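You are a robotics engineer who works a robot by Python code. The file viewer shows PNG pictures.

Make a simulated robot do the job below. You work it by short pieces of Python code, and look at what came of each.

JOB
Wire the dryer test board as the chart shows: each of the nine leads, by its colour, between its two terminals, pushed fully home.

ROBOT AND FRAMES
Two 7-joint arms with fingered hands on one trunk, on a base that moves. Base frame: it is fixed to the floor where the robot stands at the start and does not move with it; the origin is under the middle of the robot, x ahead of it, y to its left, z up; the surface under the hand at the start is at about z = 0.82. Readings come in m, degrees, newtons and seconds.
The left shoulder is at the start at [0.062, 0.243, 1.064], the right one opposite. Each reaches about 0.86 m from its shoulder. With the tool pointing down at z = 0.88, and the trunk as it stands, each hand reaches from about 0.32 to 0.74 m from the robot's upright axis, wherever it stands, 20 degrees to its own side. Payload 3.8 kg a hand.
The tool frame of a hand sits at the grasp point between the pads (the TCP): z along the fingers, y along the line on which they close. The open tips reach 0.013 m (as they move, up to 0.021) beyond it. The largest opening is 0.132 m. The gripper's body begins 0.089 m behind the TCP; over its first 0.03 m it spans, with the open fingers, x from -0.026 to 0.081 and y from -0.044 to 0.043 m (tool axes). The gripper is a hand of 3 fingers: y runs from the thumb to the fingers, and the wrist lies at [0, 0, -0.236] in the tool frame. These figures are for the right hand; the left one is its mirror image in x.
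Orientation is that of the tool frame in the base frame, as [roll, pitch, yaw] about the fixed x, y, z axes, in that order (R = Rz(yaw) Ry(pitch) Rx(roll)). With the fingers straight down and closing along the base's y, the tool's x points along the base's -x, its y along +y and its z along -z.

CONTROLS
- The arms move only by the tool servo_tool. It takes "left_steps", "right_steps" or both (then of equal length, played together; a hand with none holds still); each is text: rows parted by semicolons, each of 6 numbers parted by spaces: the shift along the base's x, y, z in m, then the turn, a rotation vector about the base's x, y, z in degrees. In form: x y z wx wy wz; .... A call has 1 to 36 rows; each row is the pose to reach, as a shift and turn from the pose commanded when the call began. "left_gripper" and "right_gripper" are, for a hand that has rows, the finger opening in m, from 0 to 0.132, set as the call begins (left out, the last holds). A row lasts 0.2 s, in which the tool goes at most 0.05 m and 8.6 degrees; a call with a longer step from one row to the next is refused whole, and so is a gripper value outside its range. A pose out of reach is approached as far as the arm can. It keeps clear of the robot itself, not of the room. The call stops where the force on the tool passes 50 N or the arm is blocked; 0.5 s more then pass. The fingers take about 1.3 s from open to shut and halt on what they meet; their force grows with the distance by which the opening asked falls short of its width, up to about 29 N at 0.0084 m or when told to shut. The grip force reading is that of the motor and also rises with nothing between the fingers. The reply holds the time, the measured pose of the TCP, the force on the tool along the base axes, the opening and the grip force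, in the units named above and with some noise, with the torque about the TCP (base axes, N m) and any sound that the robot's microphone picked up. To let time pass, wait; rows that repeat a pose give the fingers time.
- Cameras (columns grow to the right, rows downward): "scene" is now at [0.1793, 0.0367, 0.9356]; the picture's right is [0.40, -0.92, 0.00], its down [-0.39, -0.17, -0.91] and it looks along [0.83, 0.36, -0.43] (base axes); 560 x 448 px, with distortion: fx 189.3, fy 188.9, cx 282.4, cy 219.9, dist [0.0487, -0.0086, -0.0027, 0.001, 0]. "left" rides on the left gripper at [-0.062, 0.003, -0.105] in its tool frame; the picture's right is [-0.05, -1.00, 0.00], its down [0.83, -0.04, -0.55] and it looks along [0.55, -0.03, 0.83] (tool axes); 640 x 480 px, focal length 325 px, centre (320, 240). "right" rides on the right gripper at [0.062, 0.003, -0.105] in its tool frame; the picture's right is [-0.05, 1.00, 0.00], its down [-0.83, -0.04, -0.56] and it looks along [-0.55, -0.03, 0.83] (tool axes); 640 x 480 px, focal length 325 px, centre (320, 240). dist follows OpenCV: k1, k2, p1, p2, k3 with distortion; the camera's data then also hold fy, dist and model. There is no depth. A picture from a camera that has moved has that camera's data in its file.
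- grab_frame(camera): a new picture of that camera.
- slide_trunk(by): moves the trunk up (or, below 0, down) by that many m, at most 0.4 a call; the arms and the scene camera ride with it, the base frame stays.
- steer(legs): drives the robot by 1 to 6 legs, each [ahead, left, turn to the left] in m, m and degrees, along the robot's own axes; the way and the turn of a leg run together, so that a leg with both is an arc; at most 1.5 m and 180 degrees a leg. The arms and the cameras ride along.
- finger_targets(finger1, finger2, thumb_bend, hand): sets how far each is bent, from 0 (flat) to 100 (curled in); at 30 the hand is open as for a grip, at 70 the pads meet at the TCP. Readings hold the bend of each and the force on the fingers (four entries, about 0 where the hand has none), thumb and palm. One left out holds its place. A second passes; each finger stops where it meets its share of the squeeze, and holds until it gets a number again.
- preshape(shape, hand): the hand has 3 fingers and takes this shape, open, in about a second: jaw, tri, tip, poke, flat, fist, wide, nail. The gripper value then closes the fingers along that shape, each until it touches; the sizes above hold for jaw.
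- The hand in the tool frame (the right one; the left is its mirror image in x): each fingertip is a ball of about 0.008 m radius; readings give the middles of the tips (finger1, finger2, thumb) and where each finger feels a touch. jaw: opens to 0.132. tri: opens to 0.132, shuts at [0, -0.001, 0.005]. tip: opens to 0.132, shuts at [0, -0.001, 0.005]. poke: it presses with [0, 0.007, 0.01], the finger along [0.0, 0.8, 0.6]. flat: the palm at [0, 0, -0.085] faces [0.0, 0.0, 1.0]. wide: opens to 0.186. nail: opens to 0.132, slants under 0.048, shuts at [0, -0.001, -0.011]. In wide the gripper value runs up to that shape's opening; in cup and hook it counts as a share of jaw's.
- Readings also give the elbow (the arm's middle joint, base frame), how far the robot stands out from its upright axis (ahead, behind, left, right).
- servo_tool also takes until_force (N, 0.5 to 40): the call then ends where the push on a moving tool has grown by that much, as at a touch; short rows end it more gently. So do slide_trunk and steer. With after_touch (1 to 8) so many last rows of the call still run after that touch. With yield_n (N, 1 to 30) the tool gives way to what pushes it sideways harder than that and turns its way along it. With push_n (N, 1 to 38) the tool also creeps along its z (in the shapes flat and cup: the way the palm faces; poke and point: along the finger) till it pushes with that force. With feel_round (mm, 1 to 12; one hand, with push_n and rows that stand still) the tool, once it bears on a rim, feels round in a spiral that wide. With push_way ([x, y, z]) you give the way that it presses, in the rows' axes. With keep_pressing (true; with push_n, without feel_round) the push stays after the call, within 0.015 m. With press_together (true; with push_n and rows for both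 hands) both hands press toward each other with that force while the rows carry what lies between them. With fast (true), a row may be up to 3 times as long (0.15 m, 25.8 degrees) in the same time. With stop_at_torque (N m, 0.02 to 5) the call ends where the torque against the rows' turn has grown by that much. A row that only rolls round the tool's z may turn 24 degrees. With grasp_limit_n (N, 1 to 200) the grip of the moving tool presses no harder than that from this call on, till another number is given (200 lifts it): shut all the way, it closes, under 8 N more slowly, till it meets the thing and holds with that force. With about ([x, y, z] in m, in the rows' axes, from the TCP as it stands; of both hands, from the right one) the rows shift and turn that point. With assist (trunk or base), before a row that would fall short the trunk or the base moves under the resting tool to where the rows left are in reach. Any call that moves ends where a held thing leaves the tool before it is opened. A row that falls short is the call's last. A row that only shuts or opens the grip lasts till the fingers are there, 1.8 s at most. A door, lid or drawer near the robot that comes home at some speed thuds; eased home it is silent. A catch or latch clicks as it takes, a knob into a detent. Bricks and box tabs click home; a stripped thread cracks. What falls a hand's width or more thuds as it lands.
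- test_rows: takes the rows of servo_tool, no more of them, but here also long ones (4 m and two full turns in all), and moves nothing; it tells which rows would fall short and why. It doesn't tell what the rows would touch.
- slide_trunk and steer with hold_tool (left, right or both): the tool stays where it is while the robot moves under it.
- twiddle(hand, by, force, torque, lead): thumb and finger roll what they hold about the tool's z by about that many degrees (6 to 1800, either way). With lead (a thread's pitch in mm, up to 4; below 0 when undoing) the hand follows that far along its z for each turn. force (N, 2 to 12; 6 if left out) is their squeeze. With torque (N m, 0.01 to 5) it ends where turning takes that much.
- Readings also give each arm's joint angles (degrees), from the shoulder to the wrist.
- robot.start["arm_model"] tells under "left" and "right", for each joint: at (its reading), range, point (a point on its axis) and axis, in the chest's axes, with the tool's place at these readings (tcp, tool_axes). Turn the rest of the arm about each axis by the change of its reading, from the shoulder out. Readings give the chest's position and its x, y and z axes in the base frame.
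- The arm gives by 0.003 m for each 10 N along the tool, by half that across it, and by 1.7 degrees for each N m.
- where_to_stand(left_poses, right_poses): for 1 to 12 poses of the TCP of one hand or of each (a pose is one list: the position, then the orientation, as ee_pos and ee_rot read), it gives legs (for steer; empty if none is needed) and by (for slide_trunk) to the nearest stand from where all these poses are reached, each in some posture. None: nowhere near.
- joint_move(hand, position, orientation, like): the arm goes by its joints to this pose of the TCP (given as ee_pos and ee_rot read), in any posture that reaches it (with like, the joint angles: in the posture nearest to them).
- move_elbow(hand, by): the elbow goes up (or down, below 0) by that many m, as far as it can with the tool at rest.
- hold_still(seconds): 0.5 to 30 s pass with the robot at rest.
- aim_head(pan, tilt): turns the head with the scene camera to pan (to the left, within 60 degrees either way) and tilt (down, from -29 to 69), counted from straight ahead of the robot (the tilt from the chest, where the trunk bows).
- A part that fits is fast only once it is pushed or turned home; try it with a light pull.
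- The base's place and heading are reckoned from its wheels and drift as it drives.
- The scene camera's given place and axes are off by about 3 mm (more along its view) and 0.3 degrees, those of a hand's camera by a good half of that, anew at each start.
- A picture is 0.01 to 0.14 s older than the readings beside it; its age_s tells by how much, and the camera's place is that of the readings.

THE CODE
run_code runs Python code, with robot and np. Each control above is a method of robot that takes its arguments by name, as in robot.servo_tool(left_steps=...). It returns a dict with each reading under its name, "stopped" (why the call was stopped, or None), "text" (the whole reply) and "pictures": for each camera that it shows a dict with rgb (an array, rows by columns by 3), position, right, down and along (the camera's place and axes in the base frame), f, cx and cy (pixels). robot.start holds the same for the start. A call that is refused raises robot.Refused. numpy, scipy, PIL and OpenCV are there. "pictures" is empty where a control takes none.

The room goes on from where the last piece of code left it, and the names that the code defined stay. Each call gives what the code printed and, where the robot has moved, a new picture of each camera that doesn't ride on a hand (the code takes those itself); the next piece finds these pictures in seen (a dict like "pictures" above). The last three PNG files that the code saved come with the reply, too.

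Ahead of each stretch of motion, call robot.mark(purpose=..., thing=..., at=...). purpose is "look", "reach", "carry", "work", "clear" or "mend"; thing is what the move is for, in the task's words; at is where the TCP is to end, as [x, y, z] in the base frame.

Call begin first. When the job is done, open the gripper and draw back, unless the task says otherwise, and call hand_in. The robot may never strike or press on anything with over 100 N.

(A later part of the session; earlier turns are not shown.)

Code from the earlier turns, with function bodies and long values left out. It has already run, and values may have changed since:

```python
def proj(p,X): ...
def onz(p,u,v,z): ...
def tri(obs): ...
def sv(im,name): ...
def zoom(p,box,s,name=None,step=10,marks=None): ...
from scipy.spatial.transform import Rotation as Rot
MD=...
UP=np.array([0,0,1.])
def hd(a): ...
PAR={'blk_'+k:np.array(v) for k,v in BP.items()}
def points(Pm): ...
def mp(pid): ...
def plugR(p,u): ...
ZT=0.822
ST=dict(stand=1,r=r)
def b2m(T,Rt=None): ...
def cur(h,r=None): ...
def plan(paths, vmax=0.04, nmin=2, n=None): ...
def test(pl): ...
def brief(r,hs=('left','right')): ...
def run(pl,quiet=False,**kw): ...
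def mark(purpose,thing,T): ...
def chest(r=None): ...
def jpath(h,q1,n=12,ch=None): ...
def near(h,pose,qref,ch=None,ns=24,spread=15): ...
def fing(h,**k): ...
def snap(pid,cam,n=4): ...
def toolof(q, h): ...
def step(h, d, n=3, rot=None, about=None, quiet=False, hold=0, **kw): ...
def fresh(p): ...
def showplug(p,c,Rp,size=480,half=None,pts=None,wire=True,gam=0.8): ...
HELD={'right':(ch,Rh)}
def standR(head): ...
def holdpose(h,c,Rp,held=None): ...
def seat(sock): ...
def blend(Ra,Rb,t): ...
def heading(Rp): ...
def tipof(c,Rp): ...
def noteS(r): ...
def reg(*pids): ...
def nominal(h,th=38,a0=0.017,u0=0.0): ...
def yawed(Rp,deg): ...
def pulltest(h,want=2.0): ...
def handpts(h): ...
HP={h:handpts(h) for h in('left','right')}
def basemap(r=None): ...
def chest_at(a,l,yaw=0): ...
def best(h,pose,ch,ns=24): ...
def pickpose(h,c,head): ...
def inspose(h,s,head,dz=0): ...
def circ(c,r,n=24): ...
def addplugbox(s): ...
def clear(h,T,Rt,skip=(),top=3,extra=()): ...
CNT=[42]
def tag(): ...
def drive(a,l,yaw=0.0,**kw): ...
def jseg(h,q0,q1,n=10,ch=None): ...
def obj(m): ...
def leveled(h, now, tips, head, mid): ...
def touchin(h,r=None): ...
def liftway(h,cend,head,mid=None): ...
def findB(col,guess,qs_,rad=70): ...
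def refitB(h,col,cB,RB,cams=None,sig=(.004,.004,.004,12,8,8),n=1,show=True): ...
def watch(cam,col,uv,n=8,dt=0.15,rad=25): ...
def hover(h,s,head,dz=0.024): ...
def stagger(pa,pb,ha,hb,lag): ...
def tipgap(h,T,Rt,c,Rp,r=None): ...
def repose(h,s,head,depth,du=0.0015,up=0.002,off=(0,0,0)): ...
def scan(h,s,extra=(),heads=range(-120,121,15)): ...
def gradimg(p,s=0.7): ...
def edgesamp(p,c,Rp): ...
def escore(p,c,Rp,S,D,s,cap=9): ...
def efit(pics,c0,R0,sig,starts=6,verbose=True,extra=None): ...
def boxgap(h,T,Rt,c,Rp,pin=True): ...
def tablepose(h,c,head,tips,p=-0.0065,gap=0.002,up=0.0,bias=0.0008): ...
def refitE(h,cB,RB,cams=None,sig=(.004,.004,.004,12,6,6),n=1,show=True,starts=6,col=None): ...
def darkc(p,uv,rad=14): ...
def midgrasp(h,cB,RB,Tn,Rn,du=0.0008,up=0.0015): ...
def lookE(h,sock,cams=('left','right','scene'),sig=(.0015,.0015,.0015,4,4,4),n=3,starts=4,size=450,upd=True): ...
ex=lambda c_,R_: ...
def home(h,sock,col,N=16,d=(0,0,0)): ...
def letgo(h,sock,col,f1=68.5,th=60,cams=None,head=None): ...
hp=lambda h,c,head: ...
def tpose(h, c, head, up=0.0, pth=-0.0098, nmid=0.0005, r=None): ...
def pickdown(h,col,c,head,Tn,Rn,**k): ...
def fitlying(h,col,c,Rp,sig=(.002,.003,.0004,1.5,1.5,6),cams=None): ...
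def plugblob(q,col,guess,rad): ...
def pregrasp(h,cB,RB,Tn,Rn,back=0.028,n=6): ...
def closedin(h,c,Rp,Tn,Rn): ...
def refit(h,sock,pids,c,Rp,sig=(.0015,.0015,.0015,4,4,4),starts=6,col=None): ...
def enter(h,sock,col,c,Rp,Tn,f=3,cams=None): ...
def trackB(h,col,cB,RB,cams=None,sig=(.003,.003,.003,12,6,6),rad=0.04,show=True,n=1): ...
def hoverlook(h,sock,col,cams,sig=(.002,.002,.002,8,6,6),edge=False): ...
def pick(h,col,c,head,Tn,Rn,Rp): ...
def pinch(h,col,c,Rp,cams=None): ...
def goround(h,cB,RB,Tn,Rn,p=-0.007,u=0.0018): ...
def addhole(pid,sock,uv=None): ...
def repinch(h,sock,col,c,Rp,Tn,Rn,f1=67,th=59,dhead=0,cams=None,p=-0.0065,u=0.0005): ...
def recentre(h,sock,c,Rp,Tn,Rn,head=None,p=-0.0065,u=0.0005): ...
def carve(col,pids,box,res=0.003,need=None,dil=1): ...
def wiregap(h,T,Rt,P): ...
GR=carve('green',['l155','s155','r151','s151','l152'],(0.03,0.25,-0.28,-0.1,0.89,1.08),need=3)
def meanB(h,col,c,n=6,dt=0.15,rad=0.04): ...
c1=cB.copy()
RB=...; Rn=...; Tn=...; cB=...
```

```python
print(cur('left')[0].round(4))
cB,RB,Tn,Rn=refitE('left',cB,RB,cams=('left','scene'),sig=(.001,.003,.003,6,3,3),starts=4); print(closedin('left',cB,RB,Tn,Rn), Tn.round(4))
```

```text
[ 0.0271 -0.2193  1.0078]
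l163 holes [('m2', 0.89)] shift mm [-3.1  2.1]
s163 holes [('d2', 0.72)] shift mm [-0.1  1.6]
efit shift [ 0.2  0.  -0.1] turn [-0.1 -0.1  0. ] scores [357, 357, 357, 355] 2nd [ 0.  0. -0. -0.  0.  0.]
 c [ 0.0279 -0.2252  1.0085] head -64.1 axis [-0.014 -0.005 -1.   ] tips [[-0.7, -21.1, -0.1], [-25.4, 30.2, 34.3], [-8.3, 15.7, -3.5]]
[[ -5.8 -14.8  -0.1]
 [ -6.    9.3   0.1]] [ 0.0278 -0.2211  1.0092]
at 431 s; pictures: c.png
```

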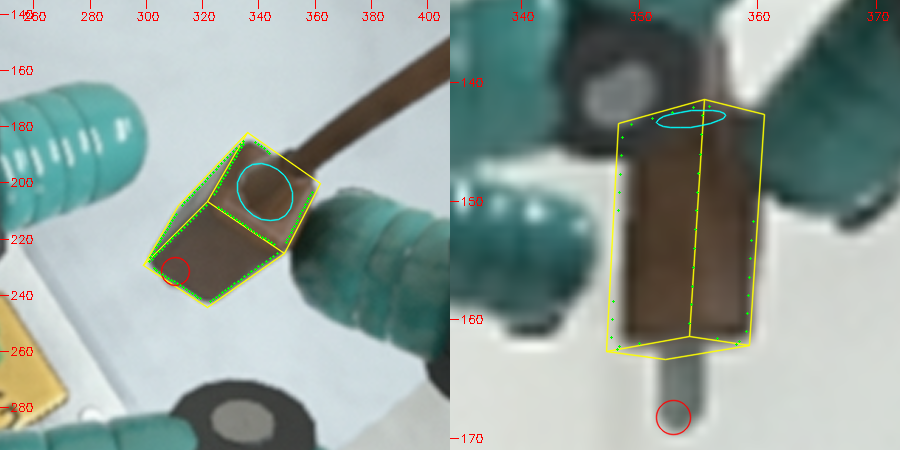

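```python
r=step('left',RB[:,2]*0.0022+RB[:,1]*0.0025+[0,0,0.0008],2,hold=2,quiet=True)
cB,RB,Tn,Rn=refitE('left',cB,RB,cams=('left','scene'),sig=(.001,.003,.003,6,3,3),starts=5); cl_=closedin('left',cB,RB,Tn,Rn); print(cl_)
if 1.2<cl_[:,2].mean()<3.5:
    r=fing('left',finger1=80,thumb_bend=64.5)
    cB,RB,Tn,Rn=refitE('left',cB,RB,cams=('left','scene'),sig=(.0015,.003,.003,12,8,10),n=3,starts=8); HELD['left']=(Rn.T@(cB-Tn),Rn.T@RB); print(touchin('left'))
    for hl in(0,5,10,15,20): P_=holdpose('left',seat('h2'),standR(hl)); print(hl,clear('left',*P_,top=3))
```

```text
l164 holes [('m2', 0.9)] shift mm [-1.7  1.7]
s164 holes [('d2', 0.71)] shift mm [-0.1  1.7]
efit shift [-0.7  0.1  0.3] turn [ 0.3  0.1 -0.4] scores [358, 357, 357, 357, 356] 2nd [ 0.7  0.1 -0.4 -0.4 -0.1 -0.1]
 c [ 0.0278 -0.225   1.0092] head -64.4 axis [-0.007 -0.004 -1.   ] tips [[-1.3, -18.7, 1.6], [-26.4, 32.6, 35.7], [-9.1, 18.1, -2.0]]
[[ -6.4 -12.4   1.7]
 [ -6.7  11.7   1.7]]
t 432.6 stopped: None {}
  left map [ 0.0241 -0.2198  1.0097] z [ 0.48 -0.64 -0.6 ] F [ 0.8 -0.3  0.4] gap 0.0081 grip 16.4 bend [72.0, 100.0, 64.0] ff [16.5, 0.0, 0.1, 0.0, 16.5, 0.0]
     tips [[-0.0114, 0.0061, 0.0009], [0.0119, -0.0223, -0.0438], [0.0008, -0.0142, -0.001]] q [146.9, 47.0, -95.3, 124.8, -123.6, 44.1, 17.3] {'left_touch': [[-0.0087, 0.0022, 0.0004], None, [-0.0032, -0.0094, -0.0004]]}
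l165 holes [('m2', 0.9)] shift mm [-1.7  1.7]
s165 holes [('d2', 0.73)] shift mm [-0.1  1.8]
efit shift [ 0.6  0.1 -0.1] turn [ 0.3  0.8 -3.5] scores [185, 181, 174, 174, 174, 174, 172, 160] 2nd [ 0.3  0.5 -0.4 -1.8 -0.1 -1.9]
 c [ 0.0276 -0.2251  1.0086] head -64.7 axis [ 0.053  0.009 -0.999] tips [[-7.3, -10.9, 1.9], [-29.5, 31.0, 35.1], [-7.5, 12.8, 0.4]]
[[-7.2, -6.1, 1.9], None, [-8.1, 6.6, 0.1]]
0 [('plug_h1/f1', 5), ('wire_h1/f1', 10), ('heater/f1', 12)]
5 [('plug_h1/f1', 7), ('coil/th', 11), ('heater/f1', 12)]
10 [('plug_h1/f1', 9), ('coil/th', 10), ('heater/f1', 12)]
15 [('coil/th', 9), ('plug_h1/f1', 10), ('heater/f2m', 12)]
20 [('coil/th', 8), ('heater/f2m', 11), ('plug_h1/f1', 11)]
at 433 s; pictures: scene, c.png
```

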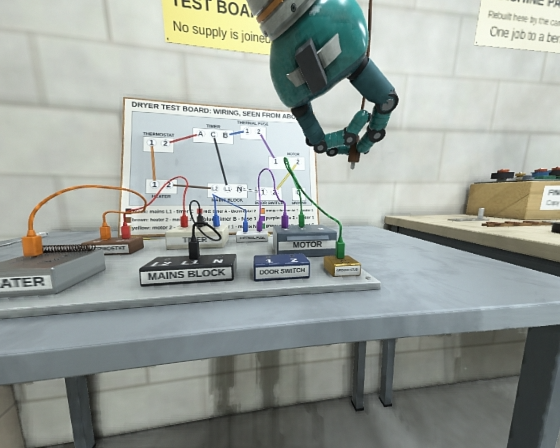

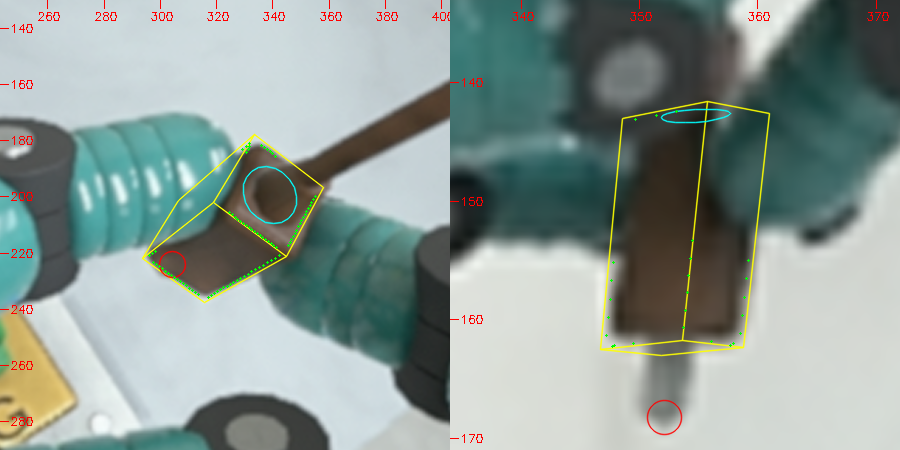

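```python
TL,RL=cur('left'); x,y,hg_=basemap(); d=np.array([-0.45-x,0.155-y,0])
print([wiregap('left',TL+d*f,RL,GR[::2]) for f in np.linspace(0,0.6,10)])
print('elbow',b2m(np.array(ST['r']['left_elbow'])),ST['r']['stands out'])
ch=chest_at(-0.45,0.155)
PLh=hover('left','h2',8,0.016); print(best('left',PLh,ch,40),PLh[0])
for P_ in([0.04,0.0,1.06],[0.05,-0.02,1.05],[0.10,0.0,1.06]):
    for hr in(0,20,40): print(P_,hr,best('right',holdpose('right',P_,standR(hr)),ch))
# wrist / body of the left hand at h2
print('left wrist',PLh[0]-PLh[1][:,2]*0.236, 'cam', PLh[0]+PLh[1]@np.array([-0.062,0,-0.105]))
```

```text
[(37, 'f1p'), (34, 'f1m'), (31, 'f1m'), (28, 'f1m'), (30, 'f1m'), (35, 'f1'), (40, 'f1'), (48, 'f1'), (58, 'f1'), (70, 'f1')]
elbow [-0.06266903  0.2134742   1.2484    ] [0.477, 0.28, 0.357, 0.57]
(24, [141, 29, -106, 117, -116, 91, 75], 1.22) [0.06027531 0.16089989 0.90783067]
[0.04, 0.0, 1.06] 0 (2, [135, 74, -76, 142, -112, 97, 41], 1.22)
[0.04, 0.0, 1.06] 20 None
[0.04, 0.0, 1.06] 40 (6, [74, 81, -11, 138, -102, 75, -20], 1.07)
[0.05, -0.02, 1.05] 0 (1, [128, 77, -72, 142, -116, 97, 37], 1.2)
[0.05, -0.02, 1.05] 20 (1, [88, 81, -27, 143, -115, 88, 6], 1.09)
[0.05, -0.02, 1.05] 40 (8, [66, 82, -5, 136, -101, 73, -25], 1.05)
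[0.1, 0.0, 1.06] 0 (12, [131, 73, -77, 131, -118, 92, 33], 1.2)
[0.1, 0.0, 1.06] 20 (10, [109, 82, -54, 133, -116, 77, 7], 1.15)
[0.1, 0.0, 1.06] 40 (17, [83, 81, -25, 127, -103, 68, -26], 1.08)
left wrist [-0.1162684   0.10647253  1.05468427] cam [0.00564176 0.17462473 1.01597782]
at 433 s; pictures: none, as the robot has not moved
```

```python
mark('carry','brown lead to heater 2',PLh[0])
t=drive(-0.45,0.155); brief(ST['r'])
PL=hover('left','h2',8,0.016); PR=holdpose('right',[0.105,0.015,1.04],standR(35))
WL=[holdpose('left',[0.025,0.07,1.0],standR(-45)),holdpose('left',[0.045,0.135,0.975],standR(-12)),(PL[0]+[-0.004,-0.004,0.028],PL[1]),PL]
pl=plan({'left':WL,'right':[holdpose('right',[0.05,-0.02,1.17],standR(35)),PR]},vmax=0.028); tx=test(pl); print(len(pl['left']),tx); print([clear('left',*p,top=1)[0] for p in pl['left']][-8:])
def handgap(pa,pb):
    Xa,ra,_=HP['left']; Xb,rb,_=HP['right']; A=Xa@pa[1].T+pa[0]; B=Xb@pb[1].T+pb[0]; return round(float((np.linalg.norm(A[:,None]-B[None],axis=2)-ra[:,None]-rb[None]).min())*1e3)
print([round(float(np.linalg.norm(a[0]-b[0])),2) for a,b in zip(pl['left'],pl['right'])]); print([handgap(a,b) for a,b in zip(pl['left'],pl['right'])])
OR=carve('orange',['s151','s155','s'+t,'l'+t,'r'+t,'r144','l141'],(0.03,0.3,0.08,0.28,0.89,1.05),need=3); print(len(OR)); 
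if len(OR): print(OR.min(0),OR.max(0),[wiregap('left',*p,OR[::2])[0] for p in pl['left']])
sv(np.hstack([np.asarray(mp('r'+t)['rgb']).astype(np.uint8),np.asarray(mp('l'+t)['rgb']).astype(np.uint8)]),'a.png')
```

```text
stopped None []
l166 holes [('d2', 0.91), ('d1', 0.93), ('m2', 0.85)] shift mm [-1.6  4.3]
r166 holes [('m2', 0.78)] shift mm [-1.   2.7]
s166 no holes
drift [-1.6  3.3 -0.6] base [-0.448  0.16  -0.25 ]
t 435.6 stopped: None {}
  left map [-0.004   0.0121  1.0099] z [ 0.48 -0.63 -0.61] F [ 0.1  0.5 -0.2] gap 0.0081 grip 17.1 bend [72.0, 100.0, 65.0] ff [16.7, 0.1, 0.0, 0.1, 16.6, 0.1]
     tips [[-0.0119, 0.0054, 0.0016], [0.0119, -0.0223, -0.0438], [0.0001, -0.013, -0.001]] q [146.9, 47.0, -95.3, 124.9, -123.5, 44.2, 17.4] {'left_touch': [[-0.0092, 0.0016, 0.0008], None, [-0.0024, -0.0085, 0.0001]]}
  right map [-0.0467 -0.021   1.2728] z [ 0.7   0.38 -0.61] F [ 0.1  0.4 -0.4] gap 0.0083 grip 16.1 bend [72.0, 100.0, 62.0] ff [15.6, 0.0, 0.0, 0.1, 15.5, 0.0]
     tips [[0.0122, 0.007, 0.0004], [-0.0121, -0.0214, -0.0427], [0.0005, -0.0123, -0.0052]] q [152.6, 94.1, -55.4, 119.0, -68.8, 87.3, -18.9] {'right_touch': [[0.0089, 0.0019, 0.0003], None, [0.0043, -0.0079, -0.0008]]}
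13 every row is in reach
left fingertips at the last pose, as now bent (base frame): [[0.433, 0.429, 0.913], [0.41, 0.38, 0.935], [0.439, 0.407, 0.913]]
right fingertips at the last pose, as now bent (base frame): [[0.497, 0.263, 1.043], [0.444, 0.271, 1.064], [0.48, 0.279, 1.046]]
[('wire_h1/f1m', 94), ('wire_h1/f1m', 83), ('wire_h1/f1m', 73), ('wire_h1/f1m', 63), ('wire_h1/f1', 50), ('wire_h1/f1', 27), ('wire_h1/f1', 15), ('wire_h1/f1', 12)]
[0.26, 0.26, 0.25, 0.24, 0.23, 0.23, 0.22, 0.22, 0.21, 0.21, 0.2, 0.2, 0.2]
[145, 146, 152, 155, 156, 152, 145, 135, 124, 110, 103, 103, 103]
2295
[0.03  0.098 0.89 ] [0.213 0.215 0.965] [79, 69, 55, 42, 36, 30, 24, 16, 7, -4, -10, -7, -7]
at 436 s; pictures: scene, a.png
```

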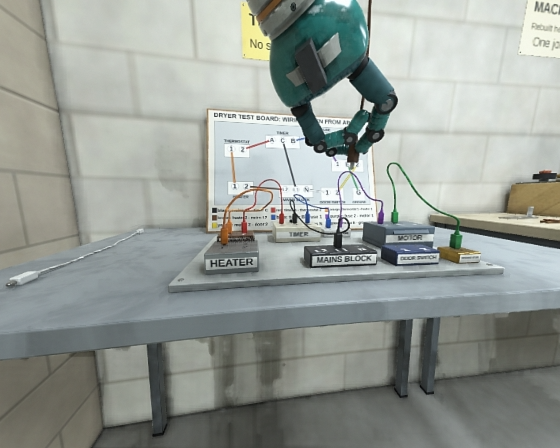

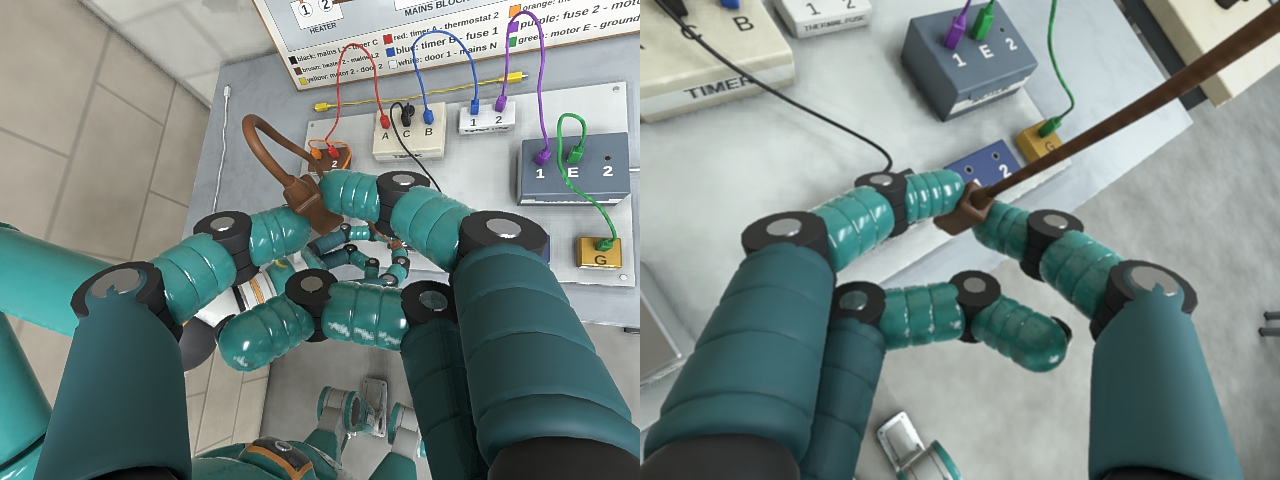

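```python
snap('s167','scene',6); CNT[0]=167; 
addp=reg('s167')
OR=carve('orange',['s151','s155','s167'],(0.04,0.25,0.08,0.25,0.897,1.0),res=0.002,need=3,dil=0); print(len(OR))
for a_ in np.arange(0.05,0.24,0.012):
    m=(np.abs(OR[:,0]-a_)<0.002)
    if m.any(): P=OR[m]; print(round(a_,3),len(P),P.min(0).round(3)[1:],P.max(0).round(3)[1:])
sv(np.hstack([zoom(mp('s151'),(10,170,170,290),4,step=20),zoom(mp('s167'),(180,160,340,280),4,step=20)]),'a.png')
```

```text
s167 no holes
4191
0.05 24 [0.102 0.897] [0.19  0.959]
0.062 61 [0.126 0.897] [0.196 0.959]
0.074 82 [0.13  0.897] [0.2   0.961]
0.086 72 [0.122 0.907] [0.216 0.961]
0.098 67 [0.116 0.921] [0.156 0.961]
0.11 79 [0.116 0.899] [0.236 0.961]
0.122 73 [0.112 0.921] [0.154 0.961]
0.134 81 [0.11  0.917] [0.16  0.963]
0.146 85 [0.108 0.913] [0.17  0.963]
0.158 73 [0.13  0.915] [0.176 0.961]
0.17 78 [0.13  0.913] [0.184 0.961]
0.182 82 [0.124 0.911] [0.188 0.959]
0.194 77 [0.14  0.899] [0.204 0.957]
0.206 111 [0.14  0.897] [0.21  0.957]
0.218 96 [0.16  0.897] [0.22  0.955]
0.23 110 [0.16  0.901] [0.222 0.955]
at 436 s; pictures: a.png
```

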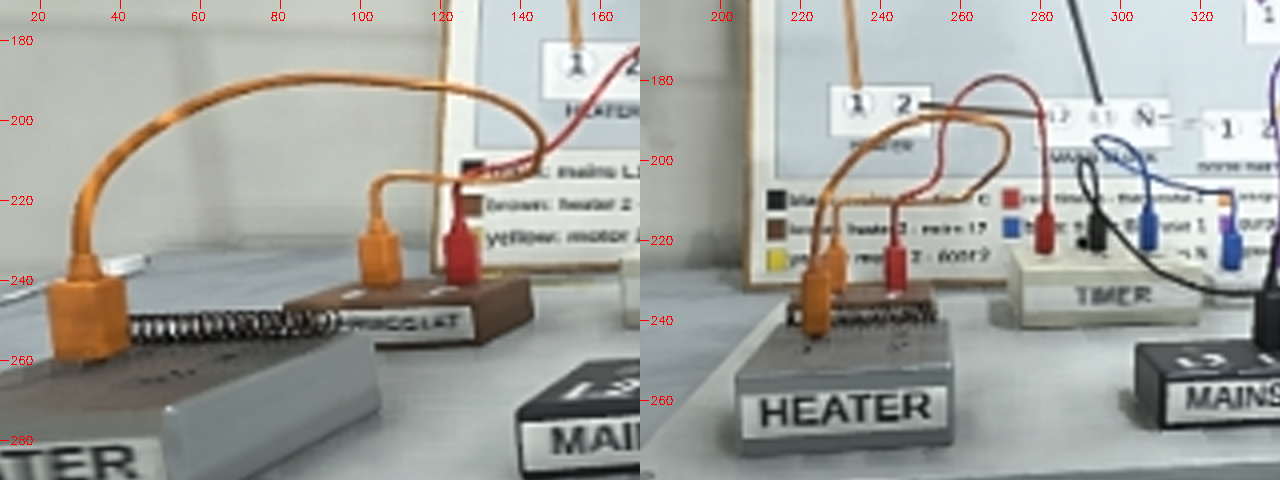

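```python
qa,qb=fresh(mp('s151')),fresh(mp('s167'))
A_pts=np.array([(30,232),(30.5,222),(34,213),(40,206),(48,201),(58,195.5),(70,191.5),(85,189.5),(100,189.7),(120,192),(135,197),(144,205),(145,211)])
B_pts=np.array([(224.5,222),(225,214),(226,208),(229,202),(233,197.5),(239,193.5),(246,190.5),(254,189.3),(262,190),(268,191.5),(271.5,195),(271,200),(268,205)])
Bd=np.array([np.interp(np.linspace(0,len(B_pts)-1,200),np.arange(len(B_pts)),B_pts[:,k]) for k in(0,1)]).T
ORW=[]
for i,(u,v) in enumerate(A_pts):
    cand=[(np.abs(np.array(tri([(qa,u,v),(qb,*b)])[1])).sum()+0.004*abs(j-i*199/12),j) for j,b in enumerate(Bd) if abs(j-i*199/12)<35]; j=min(cand)[1]; X,e=tri([(qa,u,v),(qb,*Bd[j])]); ORW.append(X); print(X.round(3),e)
ORW=np.array(ORW); ORD=np.array([np.interp(np.linspace(0,12,80),np.arange(13),ORW[:,k]) for k in range(3)]).T
print([wiregap('left',*p,ORD) for p in pl['left']][-7:],wiregap('left',*holdpose('left',seat('h2'),standR(8)),ORD))
```

```text
[0.064 0.195 0.905] [array([0.  , 0.07]), array([-0.  , -0.05])]
[0.066 0.194 0.918] [array([0.01, 0.06]), array([-0.  , -0.05])]
[0.069 0.192 0.929] [array([0.  , 0.03]), array([-0.  , -0.02])]
[0.073 0.188 0.938] [array([0.  , 0.02]), array([-0.  , -0.01])]
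[0.078 0.183 0.944] [array([0.01, 0.06]), array([-0.  , -0.05])]
[0.079 0.172 0.952] [array([0.  , 0.01]), array([-0., -0.])]
[0.081 0.159 0.957] [array([-0.01, -0.03]), array([0.  , 0.02])]
[0.087 0.146 0.96 ] [array([0.06, 0.29]), array([-0.01, -0.23])]
[0.113 0.146 0.96 ] [array([0.03, 0.19]), array([-0.01, -0.15])]
[0.121 0.125 0.958] [array([-0., -0.]), array([0., 0.])]
[0.133 0.111 0.95 ] [array([-0.  , -0.01]), array([0.  , 0.01])]
[0.159 0.112 0.934] [array([0.  , 0.02]), array([-0.  , -0.01])]
[0.167 0.116 0.925] [array([-0.13, -1.05]), array([0.05, 0.89])]
[(47, 'f1'), (37, 'f1'), (28, 'f1'), (20, 'f1'), (15, 'f1'), (13, 'f1'), (12, 'f1')] (18, 'f1')
at 436 s; pictures: none, as the robot has not moved
```

```python
mark('carry','brown lead to heater 2',PL[0]); r=run(pl)
c,Rp,Tn,Rn=hoverlook('left','h2','brown',('left','scene'),edge=True); t=str(CNT[0]); snap('r'+t,'right',3); reg('r'+t)
sv(np.hstack([np.asarray(mp('r'+t)['rgb']).astype(np.uint8),np.asarray(mp('l'+t)['rgb']).astype(np.uint8)]),'a.png')
```

```text
t 438.7 stopped: None {"left joints allow a turn about the tool's z of": [250.0, -110.0], "right joints allow a turn about the tool's z of": [180.0, -160.0]}
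  >> left joints allow a turn about the tool's z of: [250.0, -110.0]
  >> right joints allow a turn about the tool's z of: [180.0, -160.0]
  left map [0.06   0.1614 0.9079] z [ 0.75  0.23 -0.62] F [-0.2 -1.1 -0.2] gap 0.008 grip 16.8 bend [72.0, 100.0, 65.0] ff [17.0, 0.0, 0.0, 0.0, 17.0, 0.0]
     tips [[-0.0123, 0.0072, 0.0017], [0.0119, -0.0223, -0.0438], [0.0001, -0.013, -0.001]] q [141.3, 30.4, -103.6, 117.5, -116.0, 93.5, 74.5] {'left_touch': [[-0.0087, 0.0033, 0.0003], None, [-0.0018, -0.0081, 0.0007]]}
  right map [0.0987 0.0087 1.0399] z [ 0.7   0.38 -0.6 ] F [ 0.4  0.2 -0.6] gap 0.0083 grip 15.7 bend [72.0, 100.0, 62.0] ff [15.6, 0.1, 0.1, 0.0, 15.5, 0.0]
     tips [[0.0122, 0.007, 0.0004], [-0.0121, -0.0214, -0.0427], [0.0005, -0.0123, -0.0052]] q [120.5, 91.0, -72.1, 130.8, -107.9, 53.2, -9.4] {'right_touch': [[0.0088, 0.0025, -0.0006], None, [0.0038, -0.0079, -0.0013]]}
   off target mm [-0.3  0.5  0.1] deg 0.19
   off target mm [-1.1 -2.   2.2] deg 0.48
l168 holes [('L2', 0.86), ('h2', 0.64)] shift mm [-0.8 -1.2]
s168 no holes
  prior [ 0.5  1.1 17.1] [ 0.002 -0.003 -1.   ]
brown shift [13.   2.2 -6.4] turn [ -1.9 -11.3  -3.7] sd [1.  0.3 0.6] [2.4 1.3 0.9] n [(70, 219), (27, 80)] rms 0.85 {}
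  colour fit [2.5 0.5 4.6] [-0.201  0.03  -0.979]
efit shift [ 0.5  0.3 -0.1] turn [-0.8  1.5 -1.7] scores [130, 129, 112, 111] 2nd [-0.3  0.1  0.2  0.1  0.1  0.2]
  edge fit [3. 1. 4.] [-0.181  0.063 -0.981]
  use [3. 1. 4.] [-0.181  0.063 -0.981] head 11 [[-17.5, -11.8, 11.6], None, [-18.3, 1.5, 10.2]]
r168 holes [('h2', 0.68)] shift mm [ 0.3 -1. ]
at 439 s; pictures: scene, f.png, a.png
```

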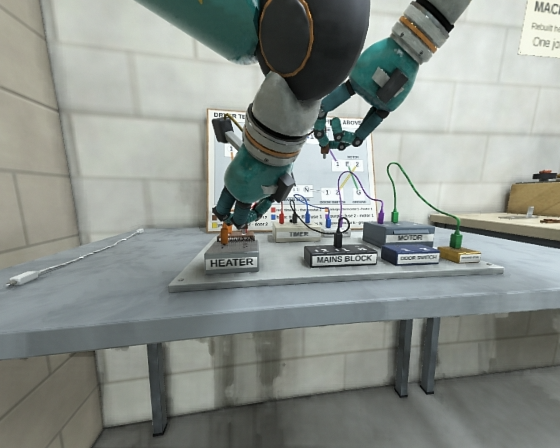

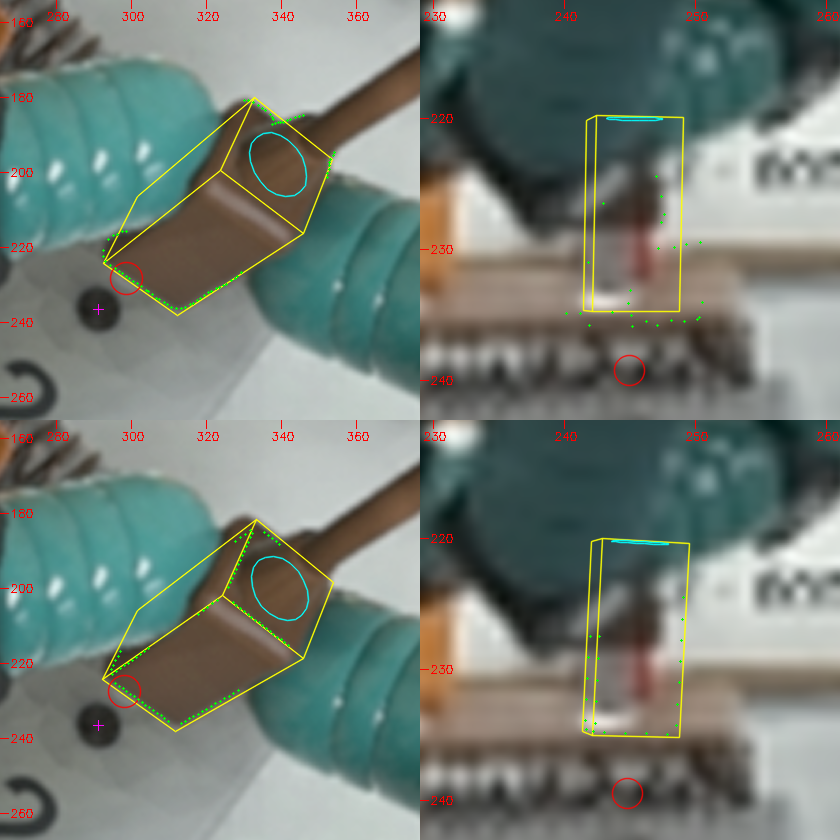

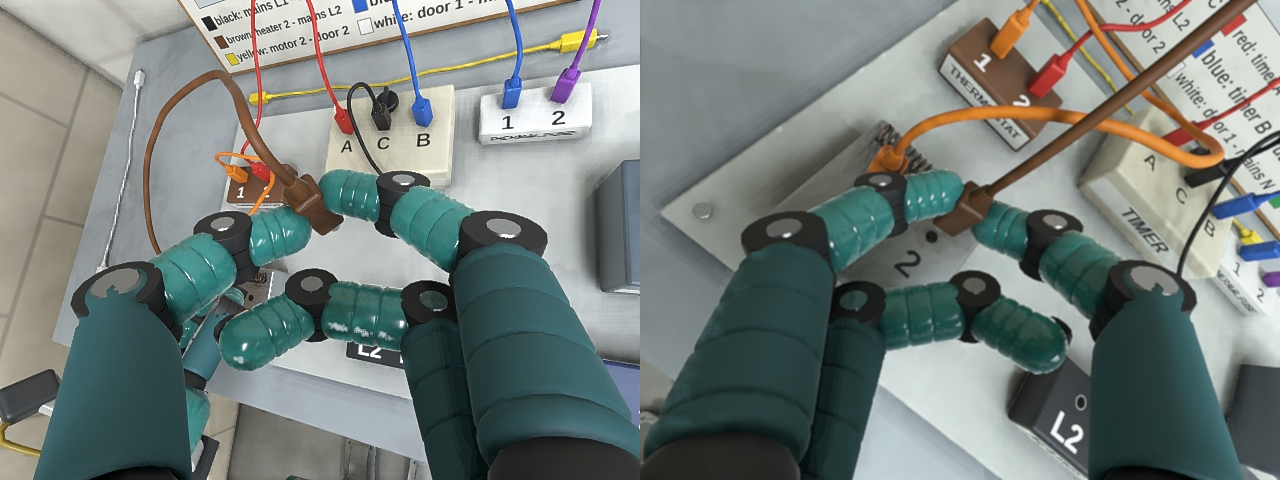

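```python
T5,R5=toolof(fresh(mp('l165')),'left'); HELD['left']=(R5.T@(cB-T5),R5.T@RB)
c,Rp,Tn,Rn=refit('left','h2',['l168'],None,None,sig=(.001,.001,.001,3,3,3),starts=8); print(touchin('left'),heading(Rp))
qs=fresh(mp('s168')); X=points(PAR)['h2']
g=lambda q,gm:dict(q,rgb=255*(np.asarray(q['rgb'])/255.)**gm)
sv(np.hstack([showplug(fresh(mp('l168')),c,Rp,500,half=56,pts=[X]),showplug(qs,c,Rp,500,half=20,pts=[X,points(PAR)['h1']])]),'f.png')
```

```text
efit shift [ 0.3 -1.2  0.8] turn [-0.8 -1.2 -0.5] scores [119, 119, 119, 117, 116, 116, 116, 115] 2nd [-0. -0.  0. -0.  0.  0.]
  tip-hole mm [-1.   2.3 16.8] axis [-0.02   0.003 -1.   ]
[[-7.0, -5.9, 1.7], None, [-6.4, 7.3, -0.1]] 8.878996296778814
at 439 s; pictures: f.png
```

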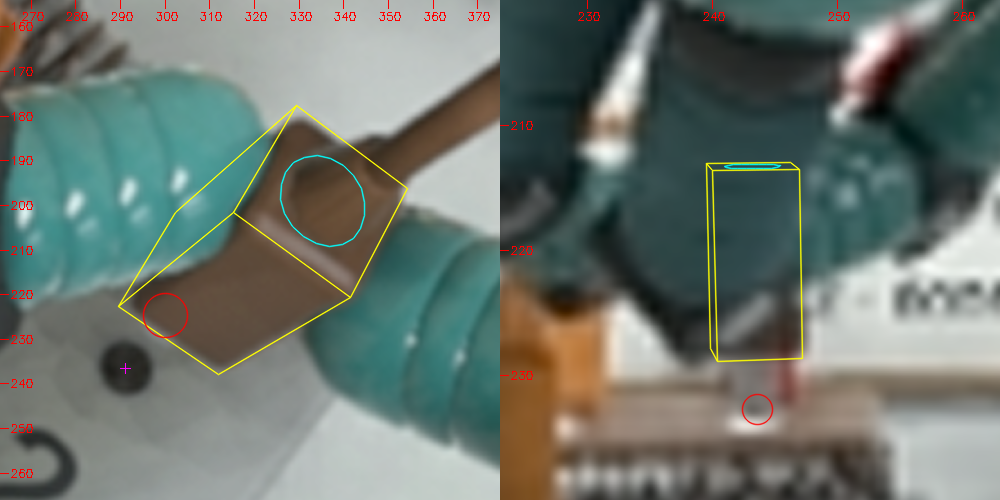

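```python
qb=fresh(mp('s167')); P=points(PAR)
sv(np.hstack([zoom(qb,(212,215,268,257),10,marks=[proj(qb,P['h2']),proj(qb,P['h1']),proj(qb,seat('h1'))]),zoom(qs,(212,215,268,257),10,marks=[proj(qs,P['h2']),proj(qs,P['h1']),proj(qs,tipof(c,Rp))])]),'a.png')
print(proj(qs,P['h2']),proj(qs,tipof(c,Rp)), qs['f']/((P['h2']-qs['position'])@qs['along'])/1000,'px/mm')
```

```text
[245.2283636  243.37098608] [243.58637276 234.01975174] 0.5799115220788189 px/mm
at 439 s; pictures: a.png
```

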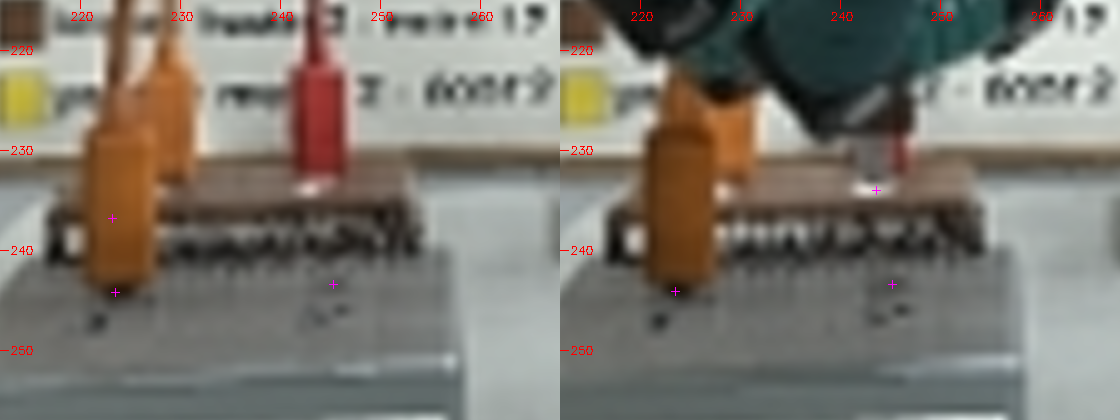

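```python
c,Rp,Tn,Rn=enter('left','h2','brown',c+[0.0004,0.0002,0],Rp,Tn,cams=('left','right'))
```

```text
align mm [  0.6  -2.5 -13.8] tilt [-0.2 -1.1  0. ]
went down 6.0 stopped in row 6 (le [ 0.5 -0.2 -0.6] [17.4, 0.0, 0.0, 0.0, 16.9, 0.0] [[-0.0123, 0.0072, 0.0017], [0.0119, -0.0223, -0.0438], [0.0001, -0.013, -0.001]]
l169 no holes
r169 no holes
efit shift [-0.2  0.1  0.1] turn [-0.6  0.5 -0.8] scores [106, 105, 105, 91] 2nd [-1.1 -0.2  0.   0.3 -1.1 -0.1]
  tip-hole mm [ 0.2 -0.7 -3.5] prior [ 0.2 -1.  -3.6] axis [ 0.     0.016 -1.   ] head 9.3
[[-6.3, -6.0, 0.7], None, [-6.9, 6.6, -0.6]] [('heater/f2m', 9), ('coil/th', 9), ('plug_h1/f1', 10)]
at 442 s; pictures: scene, f.png
```

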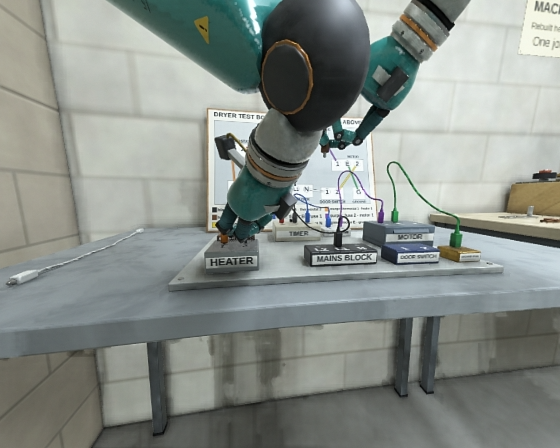

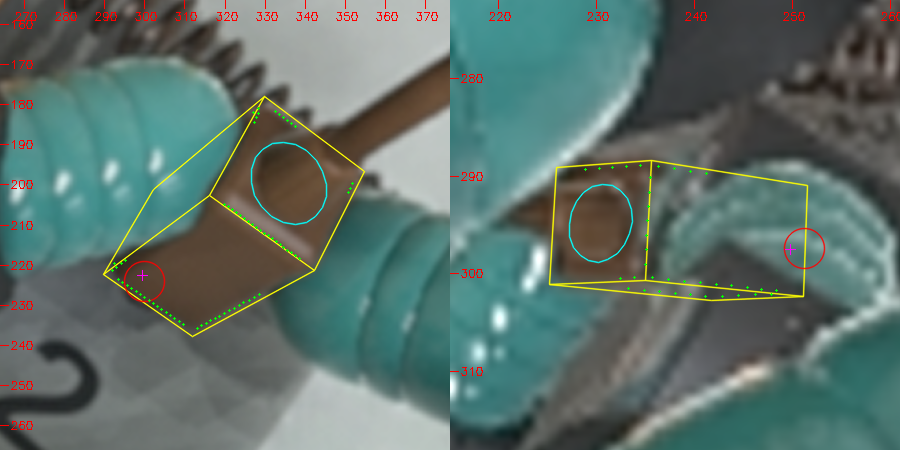

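```python
ok=home('left','h2','brown')
if ok:
    mark('work','light pull on brown plug in heater 2',cur('left')[0]+[0,0,0.006]); ok=pulltest('left'); print(ok)
    if ok: c,Rp=letgo('left','h2','brown',f1=66,th=59,cams=('left',))
```

```text
push 16 down 10.5 z [0.0609 0.1617 0.8769] F [-0.8  2.3 11.2] [19.4, 0.0, 0.0, 0.1, 11.4, 0.1] [-0.0115, 0.0034, -0.0011] [0.0, -0.017, -0.0016] None ['heard: snap']
[[-8.6, -3.5, 0.7], None, [-10.5, 8.4, -0.1]]
pull [np.float64(11.2), (np.float64(9.2), np.float64(0.2), []), (np.float64(2.0), np.float64(-1.2), []), (np.float64(1.2), np.float64(-3.0), [])] rose 4.0
True
t 448.0 stopped: None {}
  left map [0.0613 0.1574 0.8847] z [ 0.76  0.22 -0.61] F [-0.4  0.   0.1] gap 0.0203 grip 0.0 bend [67.0, 100.0, 60.0] ff [0.0, 0.1, 0.1, 0.0, 0.0, 0.1]
     tips [[-0.0124, 0.0132, 0.0053], [0.0119, -0.0223, -0.0438], [-0.0004, -0.0204, -0.0007]] q [139.6, 28.0, -106.0, 116.9, -119.0, 93.2, 77.7] {}
l170 no holes
efit shift [-1.3  1.3  0.1] turn [ 3.9 -3.6 -0. ] scores [176, 175, 175, 175, 174, 154, 147, 124] 2nd [ 0.6 -0.1  0.3 -0.1  1.1  0.1]
tip-hole [-1.3 -1.4 -8.7] head 5 [[-4.2, -15.6, 1.9], [-28.8, 34.8, 35.4], [-12.8, 19.1, -3.5]]
at 448 s; pictures: scene, c.png
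```

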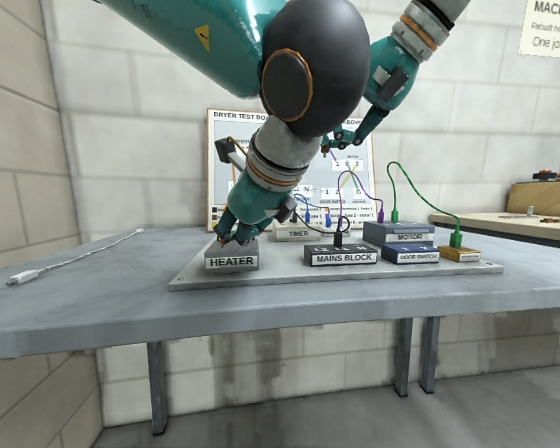

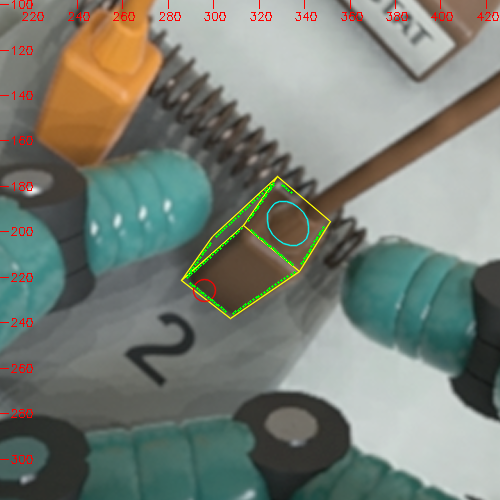

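```python
qs=fresh(mp('s167')); print(onz(qs,23,277,ZT+0.0053))
cw=np.array([0.0647,0.4762,ZT+0.0053]); hw=187.0; Rw=plugR(hd(hw),UP)
sv(showplug(qs,cw,Rw,450,half=25),'c.png')
TL,RL=cur('left'); K=tpose('left',cw,hw,up=0.018,pth=-0.008); R90=hp('left',[0,0,0],-90)[1]
base=[(TL+[-0.012,-0.001,0.004],RL),hp('left',[0.04,0.16,0.912],-8)]
V={'a':base+[hp('left',[0.02,0.175,0.95],-35),hp('left',[0.02,0.25,0.985],-65),hp('left',[0.05,0.35,0.975],-90),(np.array([0.075,0.43,0.94]),blend(R90,K[1],0.6)),(K[0]+[0.003,0,0.04],K[1]),K],
   'b':base+[hp('left',[0.02,0.19,0.96],-25),hp('left',[0.04,0.28,0.99],-50),hp('left',[0.07,0.38,0.98],-85),(np.array([0.08,0.45,0.94]),blend(R90,K[1],0.6)),(K[0]+[0.003,0,0.04],K[1]),K]}
for k,W_ in V.items():
    p_=plan({'left':W_},vmax=0.037)['left']; print(k,len(p_),test(plan({'left':W_+[tpose('left',cw,hw,up=-0.002)]},vmax=0.037)).split('\n')[0]); print([clear('left',*p,top=1)[0] for p in p_][:12],[wiregap('left',*p,ORD)[0] for p in p_][:12])
for hr in(-10,-20,-30): P_=holdpose('right',seat('L2'),standR(hr)); print(hr,clear('right',*P_,top=3),best('right',P_,chest(),40))
PR=hover('right','L2',-15,0.016); WR=[holdpose('right',[0.07,0.035,0.99],standR(5)),(PR[0]+[-0.002,0.004,0.035],PR[1]),PR]
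pR=plan({'right':WR},vmax=0.026)['right']; print(len(pR),test({'right':pR})); print([clear('right',*p,top=1)[0] for p in pR])
```

```text
[0.06702018 0.47743338 0.8273    ]
a 32 left hand would fall short: row 8, 9, 10, 11, 12, 13, 14, 15, 16, 17 (row 8: joint 1, 4 at its end (1 is at the shoulder); short by 0.014 m and 7.0 degrees; another posture of the arm reaches the last pose; with assist the robot looks for a place from which the rows are in reach)
[('plug_h2/f1', 0), ('plug_h2/f1', 11), ('wire_h2/f1', 13), ('wire_h2/f1', 19), ('wire_h2/f1', 29), ('wire_h2/f1', 40), ('wire_h1/f1', 47), ('wire_h1/f1', 54), ('wire_h1/f1', 66), ('wire_h1/f1', 79), ('wire_h1/f1', 93), ('wire_h1/f1', 107)] [24, 24, 25, 27, 32, 38, 42, 47, 59, 75, 91, 108]
b 31 left hand would fall short: row 6, 7, 8, 9, 10, 11, 12, 13, 14, 15, 16, 17, 18 (row 6: joint 4 at its end (1 is at the shoulder); short by 0.006 m and 2.0 degrees; another posture of the arm reaches the last pose; with assist the robot looks for a place from which the rows are in reach)
[('plug_h2/f1', 0), ('plug_h2/f1', 10), ('wire_h2/f1', 13), ('wire_h2/f1', 21), ('wire_h1/f1', 42), ('wire_h1/f1', 58), ('wire_h1/f1', 72), ('wire_h1/th', 87), ('wire_h1/th', 105), ('wire_h1/th', 120), ('wire_h1/th', 135), ('wire_h1/th', 151)] [24, 24, 25, 27, 39, 53, 67, 84, 104, 121, 137, 155]
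-10 [('mains/f1m', 7), ('plug_L1/f1', 8), ('wire_L1/f1', 12)] (8, [135, 46, -112, 135, -131, 95, 79], 1.18)
-20 [('mains/f1m', 7), ('plug_L1/f1', 11), ('wire_L1/f1', 15)] (14, [139, 40, -114, 129, -120, 95, 86], 1.2)
-30 [('mains/f1', 7), ('plug_L1/f1', 13), ('wire_L1/f1', 17)] (19, [141, 35, -114, 122, -110, 96, 91], 1.2)
11 right hand would fall short: row 7, 8, 9, 10, 11 (row 7: the arm would meet the other arm; short by 0.008 m and 4.0 degrees; the last pose is in reach with the trunk moved by -0.1 m; with assist the robot looks for a place from which the rows are in reach)
right fingertips at the last pose, as now bent (base frame): [[0.435, 0.279, 0.901], [0.407, 0.325, 0.921], [0.436, 0.303, 0.904]]
[('wire_L1/f2m', 124), ('wire_L1/f2m', 117), ('wire_L1/f2m', 106), ('wire_L1/f2m', 94), ('wire_L1/f1m', 79), ('wire_L1/f1m', 67), ('wire_L1/f1', 55), ('wire_L1/f1', 39), ('wire_L1/f1', 23), ('wire_L1/f1', 15), ('wire_L1/f1', 14)]
at 448 s; pictures: scene, c.png
```

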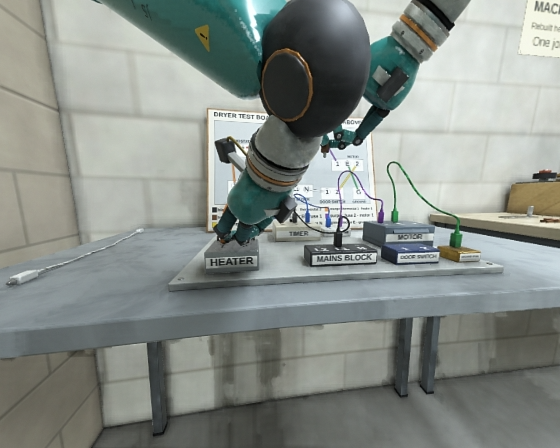

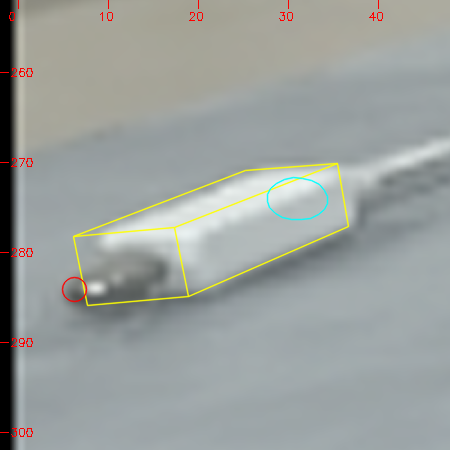

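```python
t=tag()
for c_ in('left','right','scene'): snap(c_[0]+t,c_,2)
ql,qr,qs=reg('l'+t,'r'+t,'s'+t)
sv(np.hstack([zoom(qr,(0,0,640,480),1,step=50),zoom(ql,(0,0,640,480),1,step=50)]),'a.png')
print(MD['left']['rg'].round())
Cp_,CR_=chest(); print(Cp_, b2m(np.array(ST['r']['left_elbow'])))
o=near('left',(K[0]+[0.003,0,0.06],K[1]),[118,59,-111,61,-52,102,-36]); print(o)
Xp,Rx,pts=jpath('left',o[1]); print(Xp.round(3))
```

```text
l171 no holes
r171 no holes
s171 no holes
[[ -66.  170.]
 [ -23.  147.]
 [-147.  147.]
 [   2.  144.]
 [-164.  164.]
 [-115.  115.]
 [-172.  172.]]
[-0.40534095  0.15608501  1.0634    ] [-0.05985446  0.3464316   1.1894    ]
(6, array([ 132.6,   58.2, -123.3,   57.3,  -43.7,  109. ,  -39.9]), array([-0.08 ,  0.524,  1.171]))
[[0.061 0.158 0.883]
 [0.082 0.203 0.881]
 [0.094 0.248 0.88 ]
 [0.099 0.29  0.88 ]
 [0.099 0.328 0.88 ]
 [0.094 0.361 0.881]
 [0.087 0.389 0.883]
 [0.08  0.413 0.886]
 [0.074 0.432 0.89 ]
 [0.069 0.448 0.896]
 [0.067 0.462 0.904]
 [0.068 0.476 0.914]]
at 448 s; pictures: a.png
```

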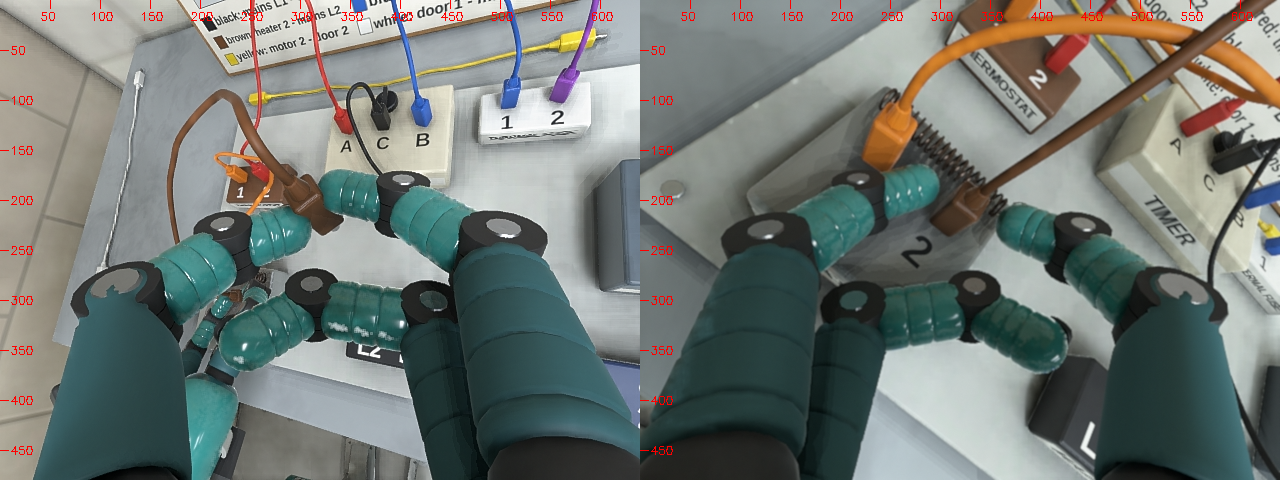

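```python
print(Rot.from_matrix(K[1]@RL.T).as_rotvec(degrees=True))
BRW=np.array([[0.0655+0.1*max(0,z-0.95),0.162-0.3*max(0,z-0.98),z] for z in np.arange(0.895,1.09,0.005)])
B_=lambda f:blend(RL,K[1],f); P3=lambda *x:np.array(x)
V={'a':[(TL+[-0.012,-0.001,0.004],RL),(P3(0.03,0.158,0.912),B_(.04)),(P3(0.018,0.185,0.945),B_(.17)),(P3(0.022,0.26,0.96),B_(.42)),(P3(0.05,0.38,0.95),B_(.76)),(K[0]+[0.003,0,0.04],K[1]),K],
   'b':[(TL+[-0.012,-0.001,0.004],RL),(P3(0.033,0.158,0.912),B_(.06)),(P3(0.028,0.18,0.945),B_(.22)),(P3(0.035,0.25,0.965),B_(.45)),(P3(0.06,0.38,0.95),B_(.78)),(K[0]+[0.003,0,0.04],K[1]),K]}
for k,W_ in V.items():
    p_=plan({'left':W_},vmax=0.037)['left']; print(k,len(p_),test(plan({'left':W_+[tpose('left',cw,hw,up=-0.002)]},vmax=0.037)).split('\n')[0]); print([clear('left',*p,top=1)[0][1] for p in p_][:14],[wiregap('left',*p,ORD)[0] for p in p_][:14],[wiregap('left',*p,BRW)[0] for p in p_][:14])
```

```text
[-12.93942792  87.66313071  -5.9527817 ]
a 16 every row is in reach
[0, 19, 33, 45, 47, 56, 66, 82, 103, 121, 114, 102, 85, 56] [23, 30, 39, 41, 43, 49, 64, 83, 104, 130, 158, 188, 216, 232] [7, 22, 29, 27, 31, 42, 62, 86, 115, 146, 180, 214, 246, 264]
b 16 every row is in reach
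[0, 17, 24, 34, 41, 48, 61, 76, 99, 122, 114, 102, 85, 56] [23, 29, 31, 31, 31, 39, 53, 75, 101, 129, 158, 187, 216, 232] [7, 20, 21, 18, 15, 24, 48, 77, 110, 145, 180, 214, 246, 264]
at 448 s; pictures: scene
```

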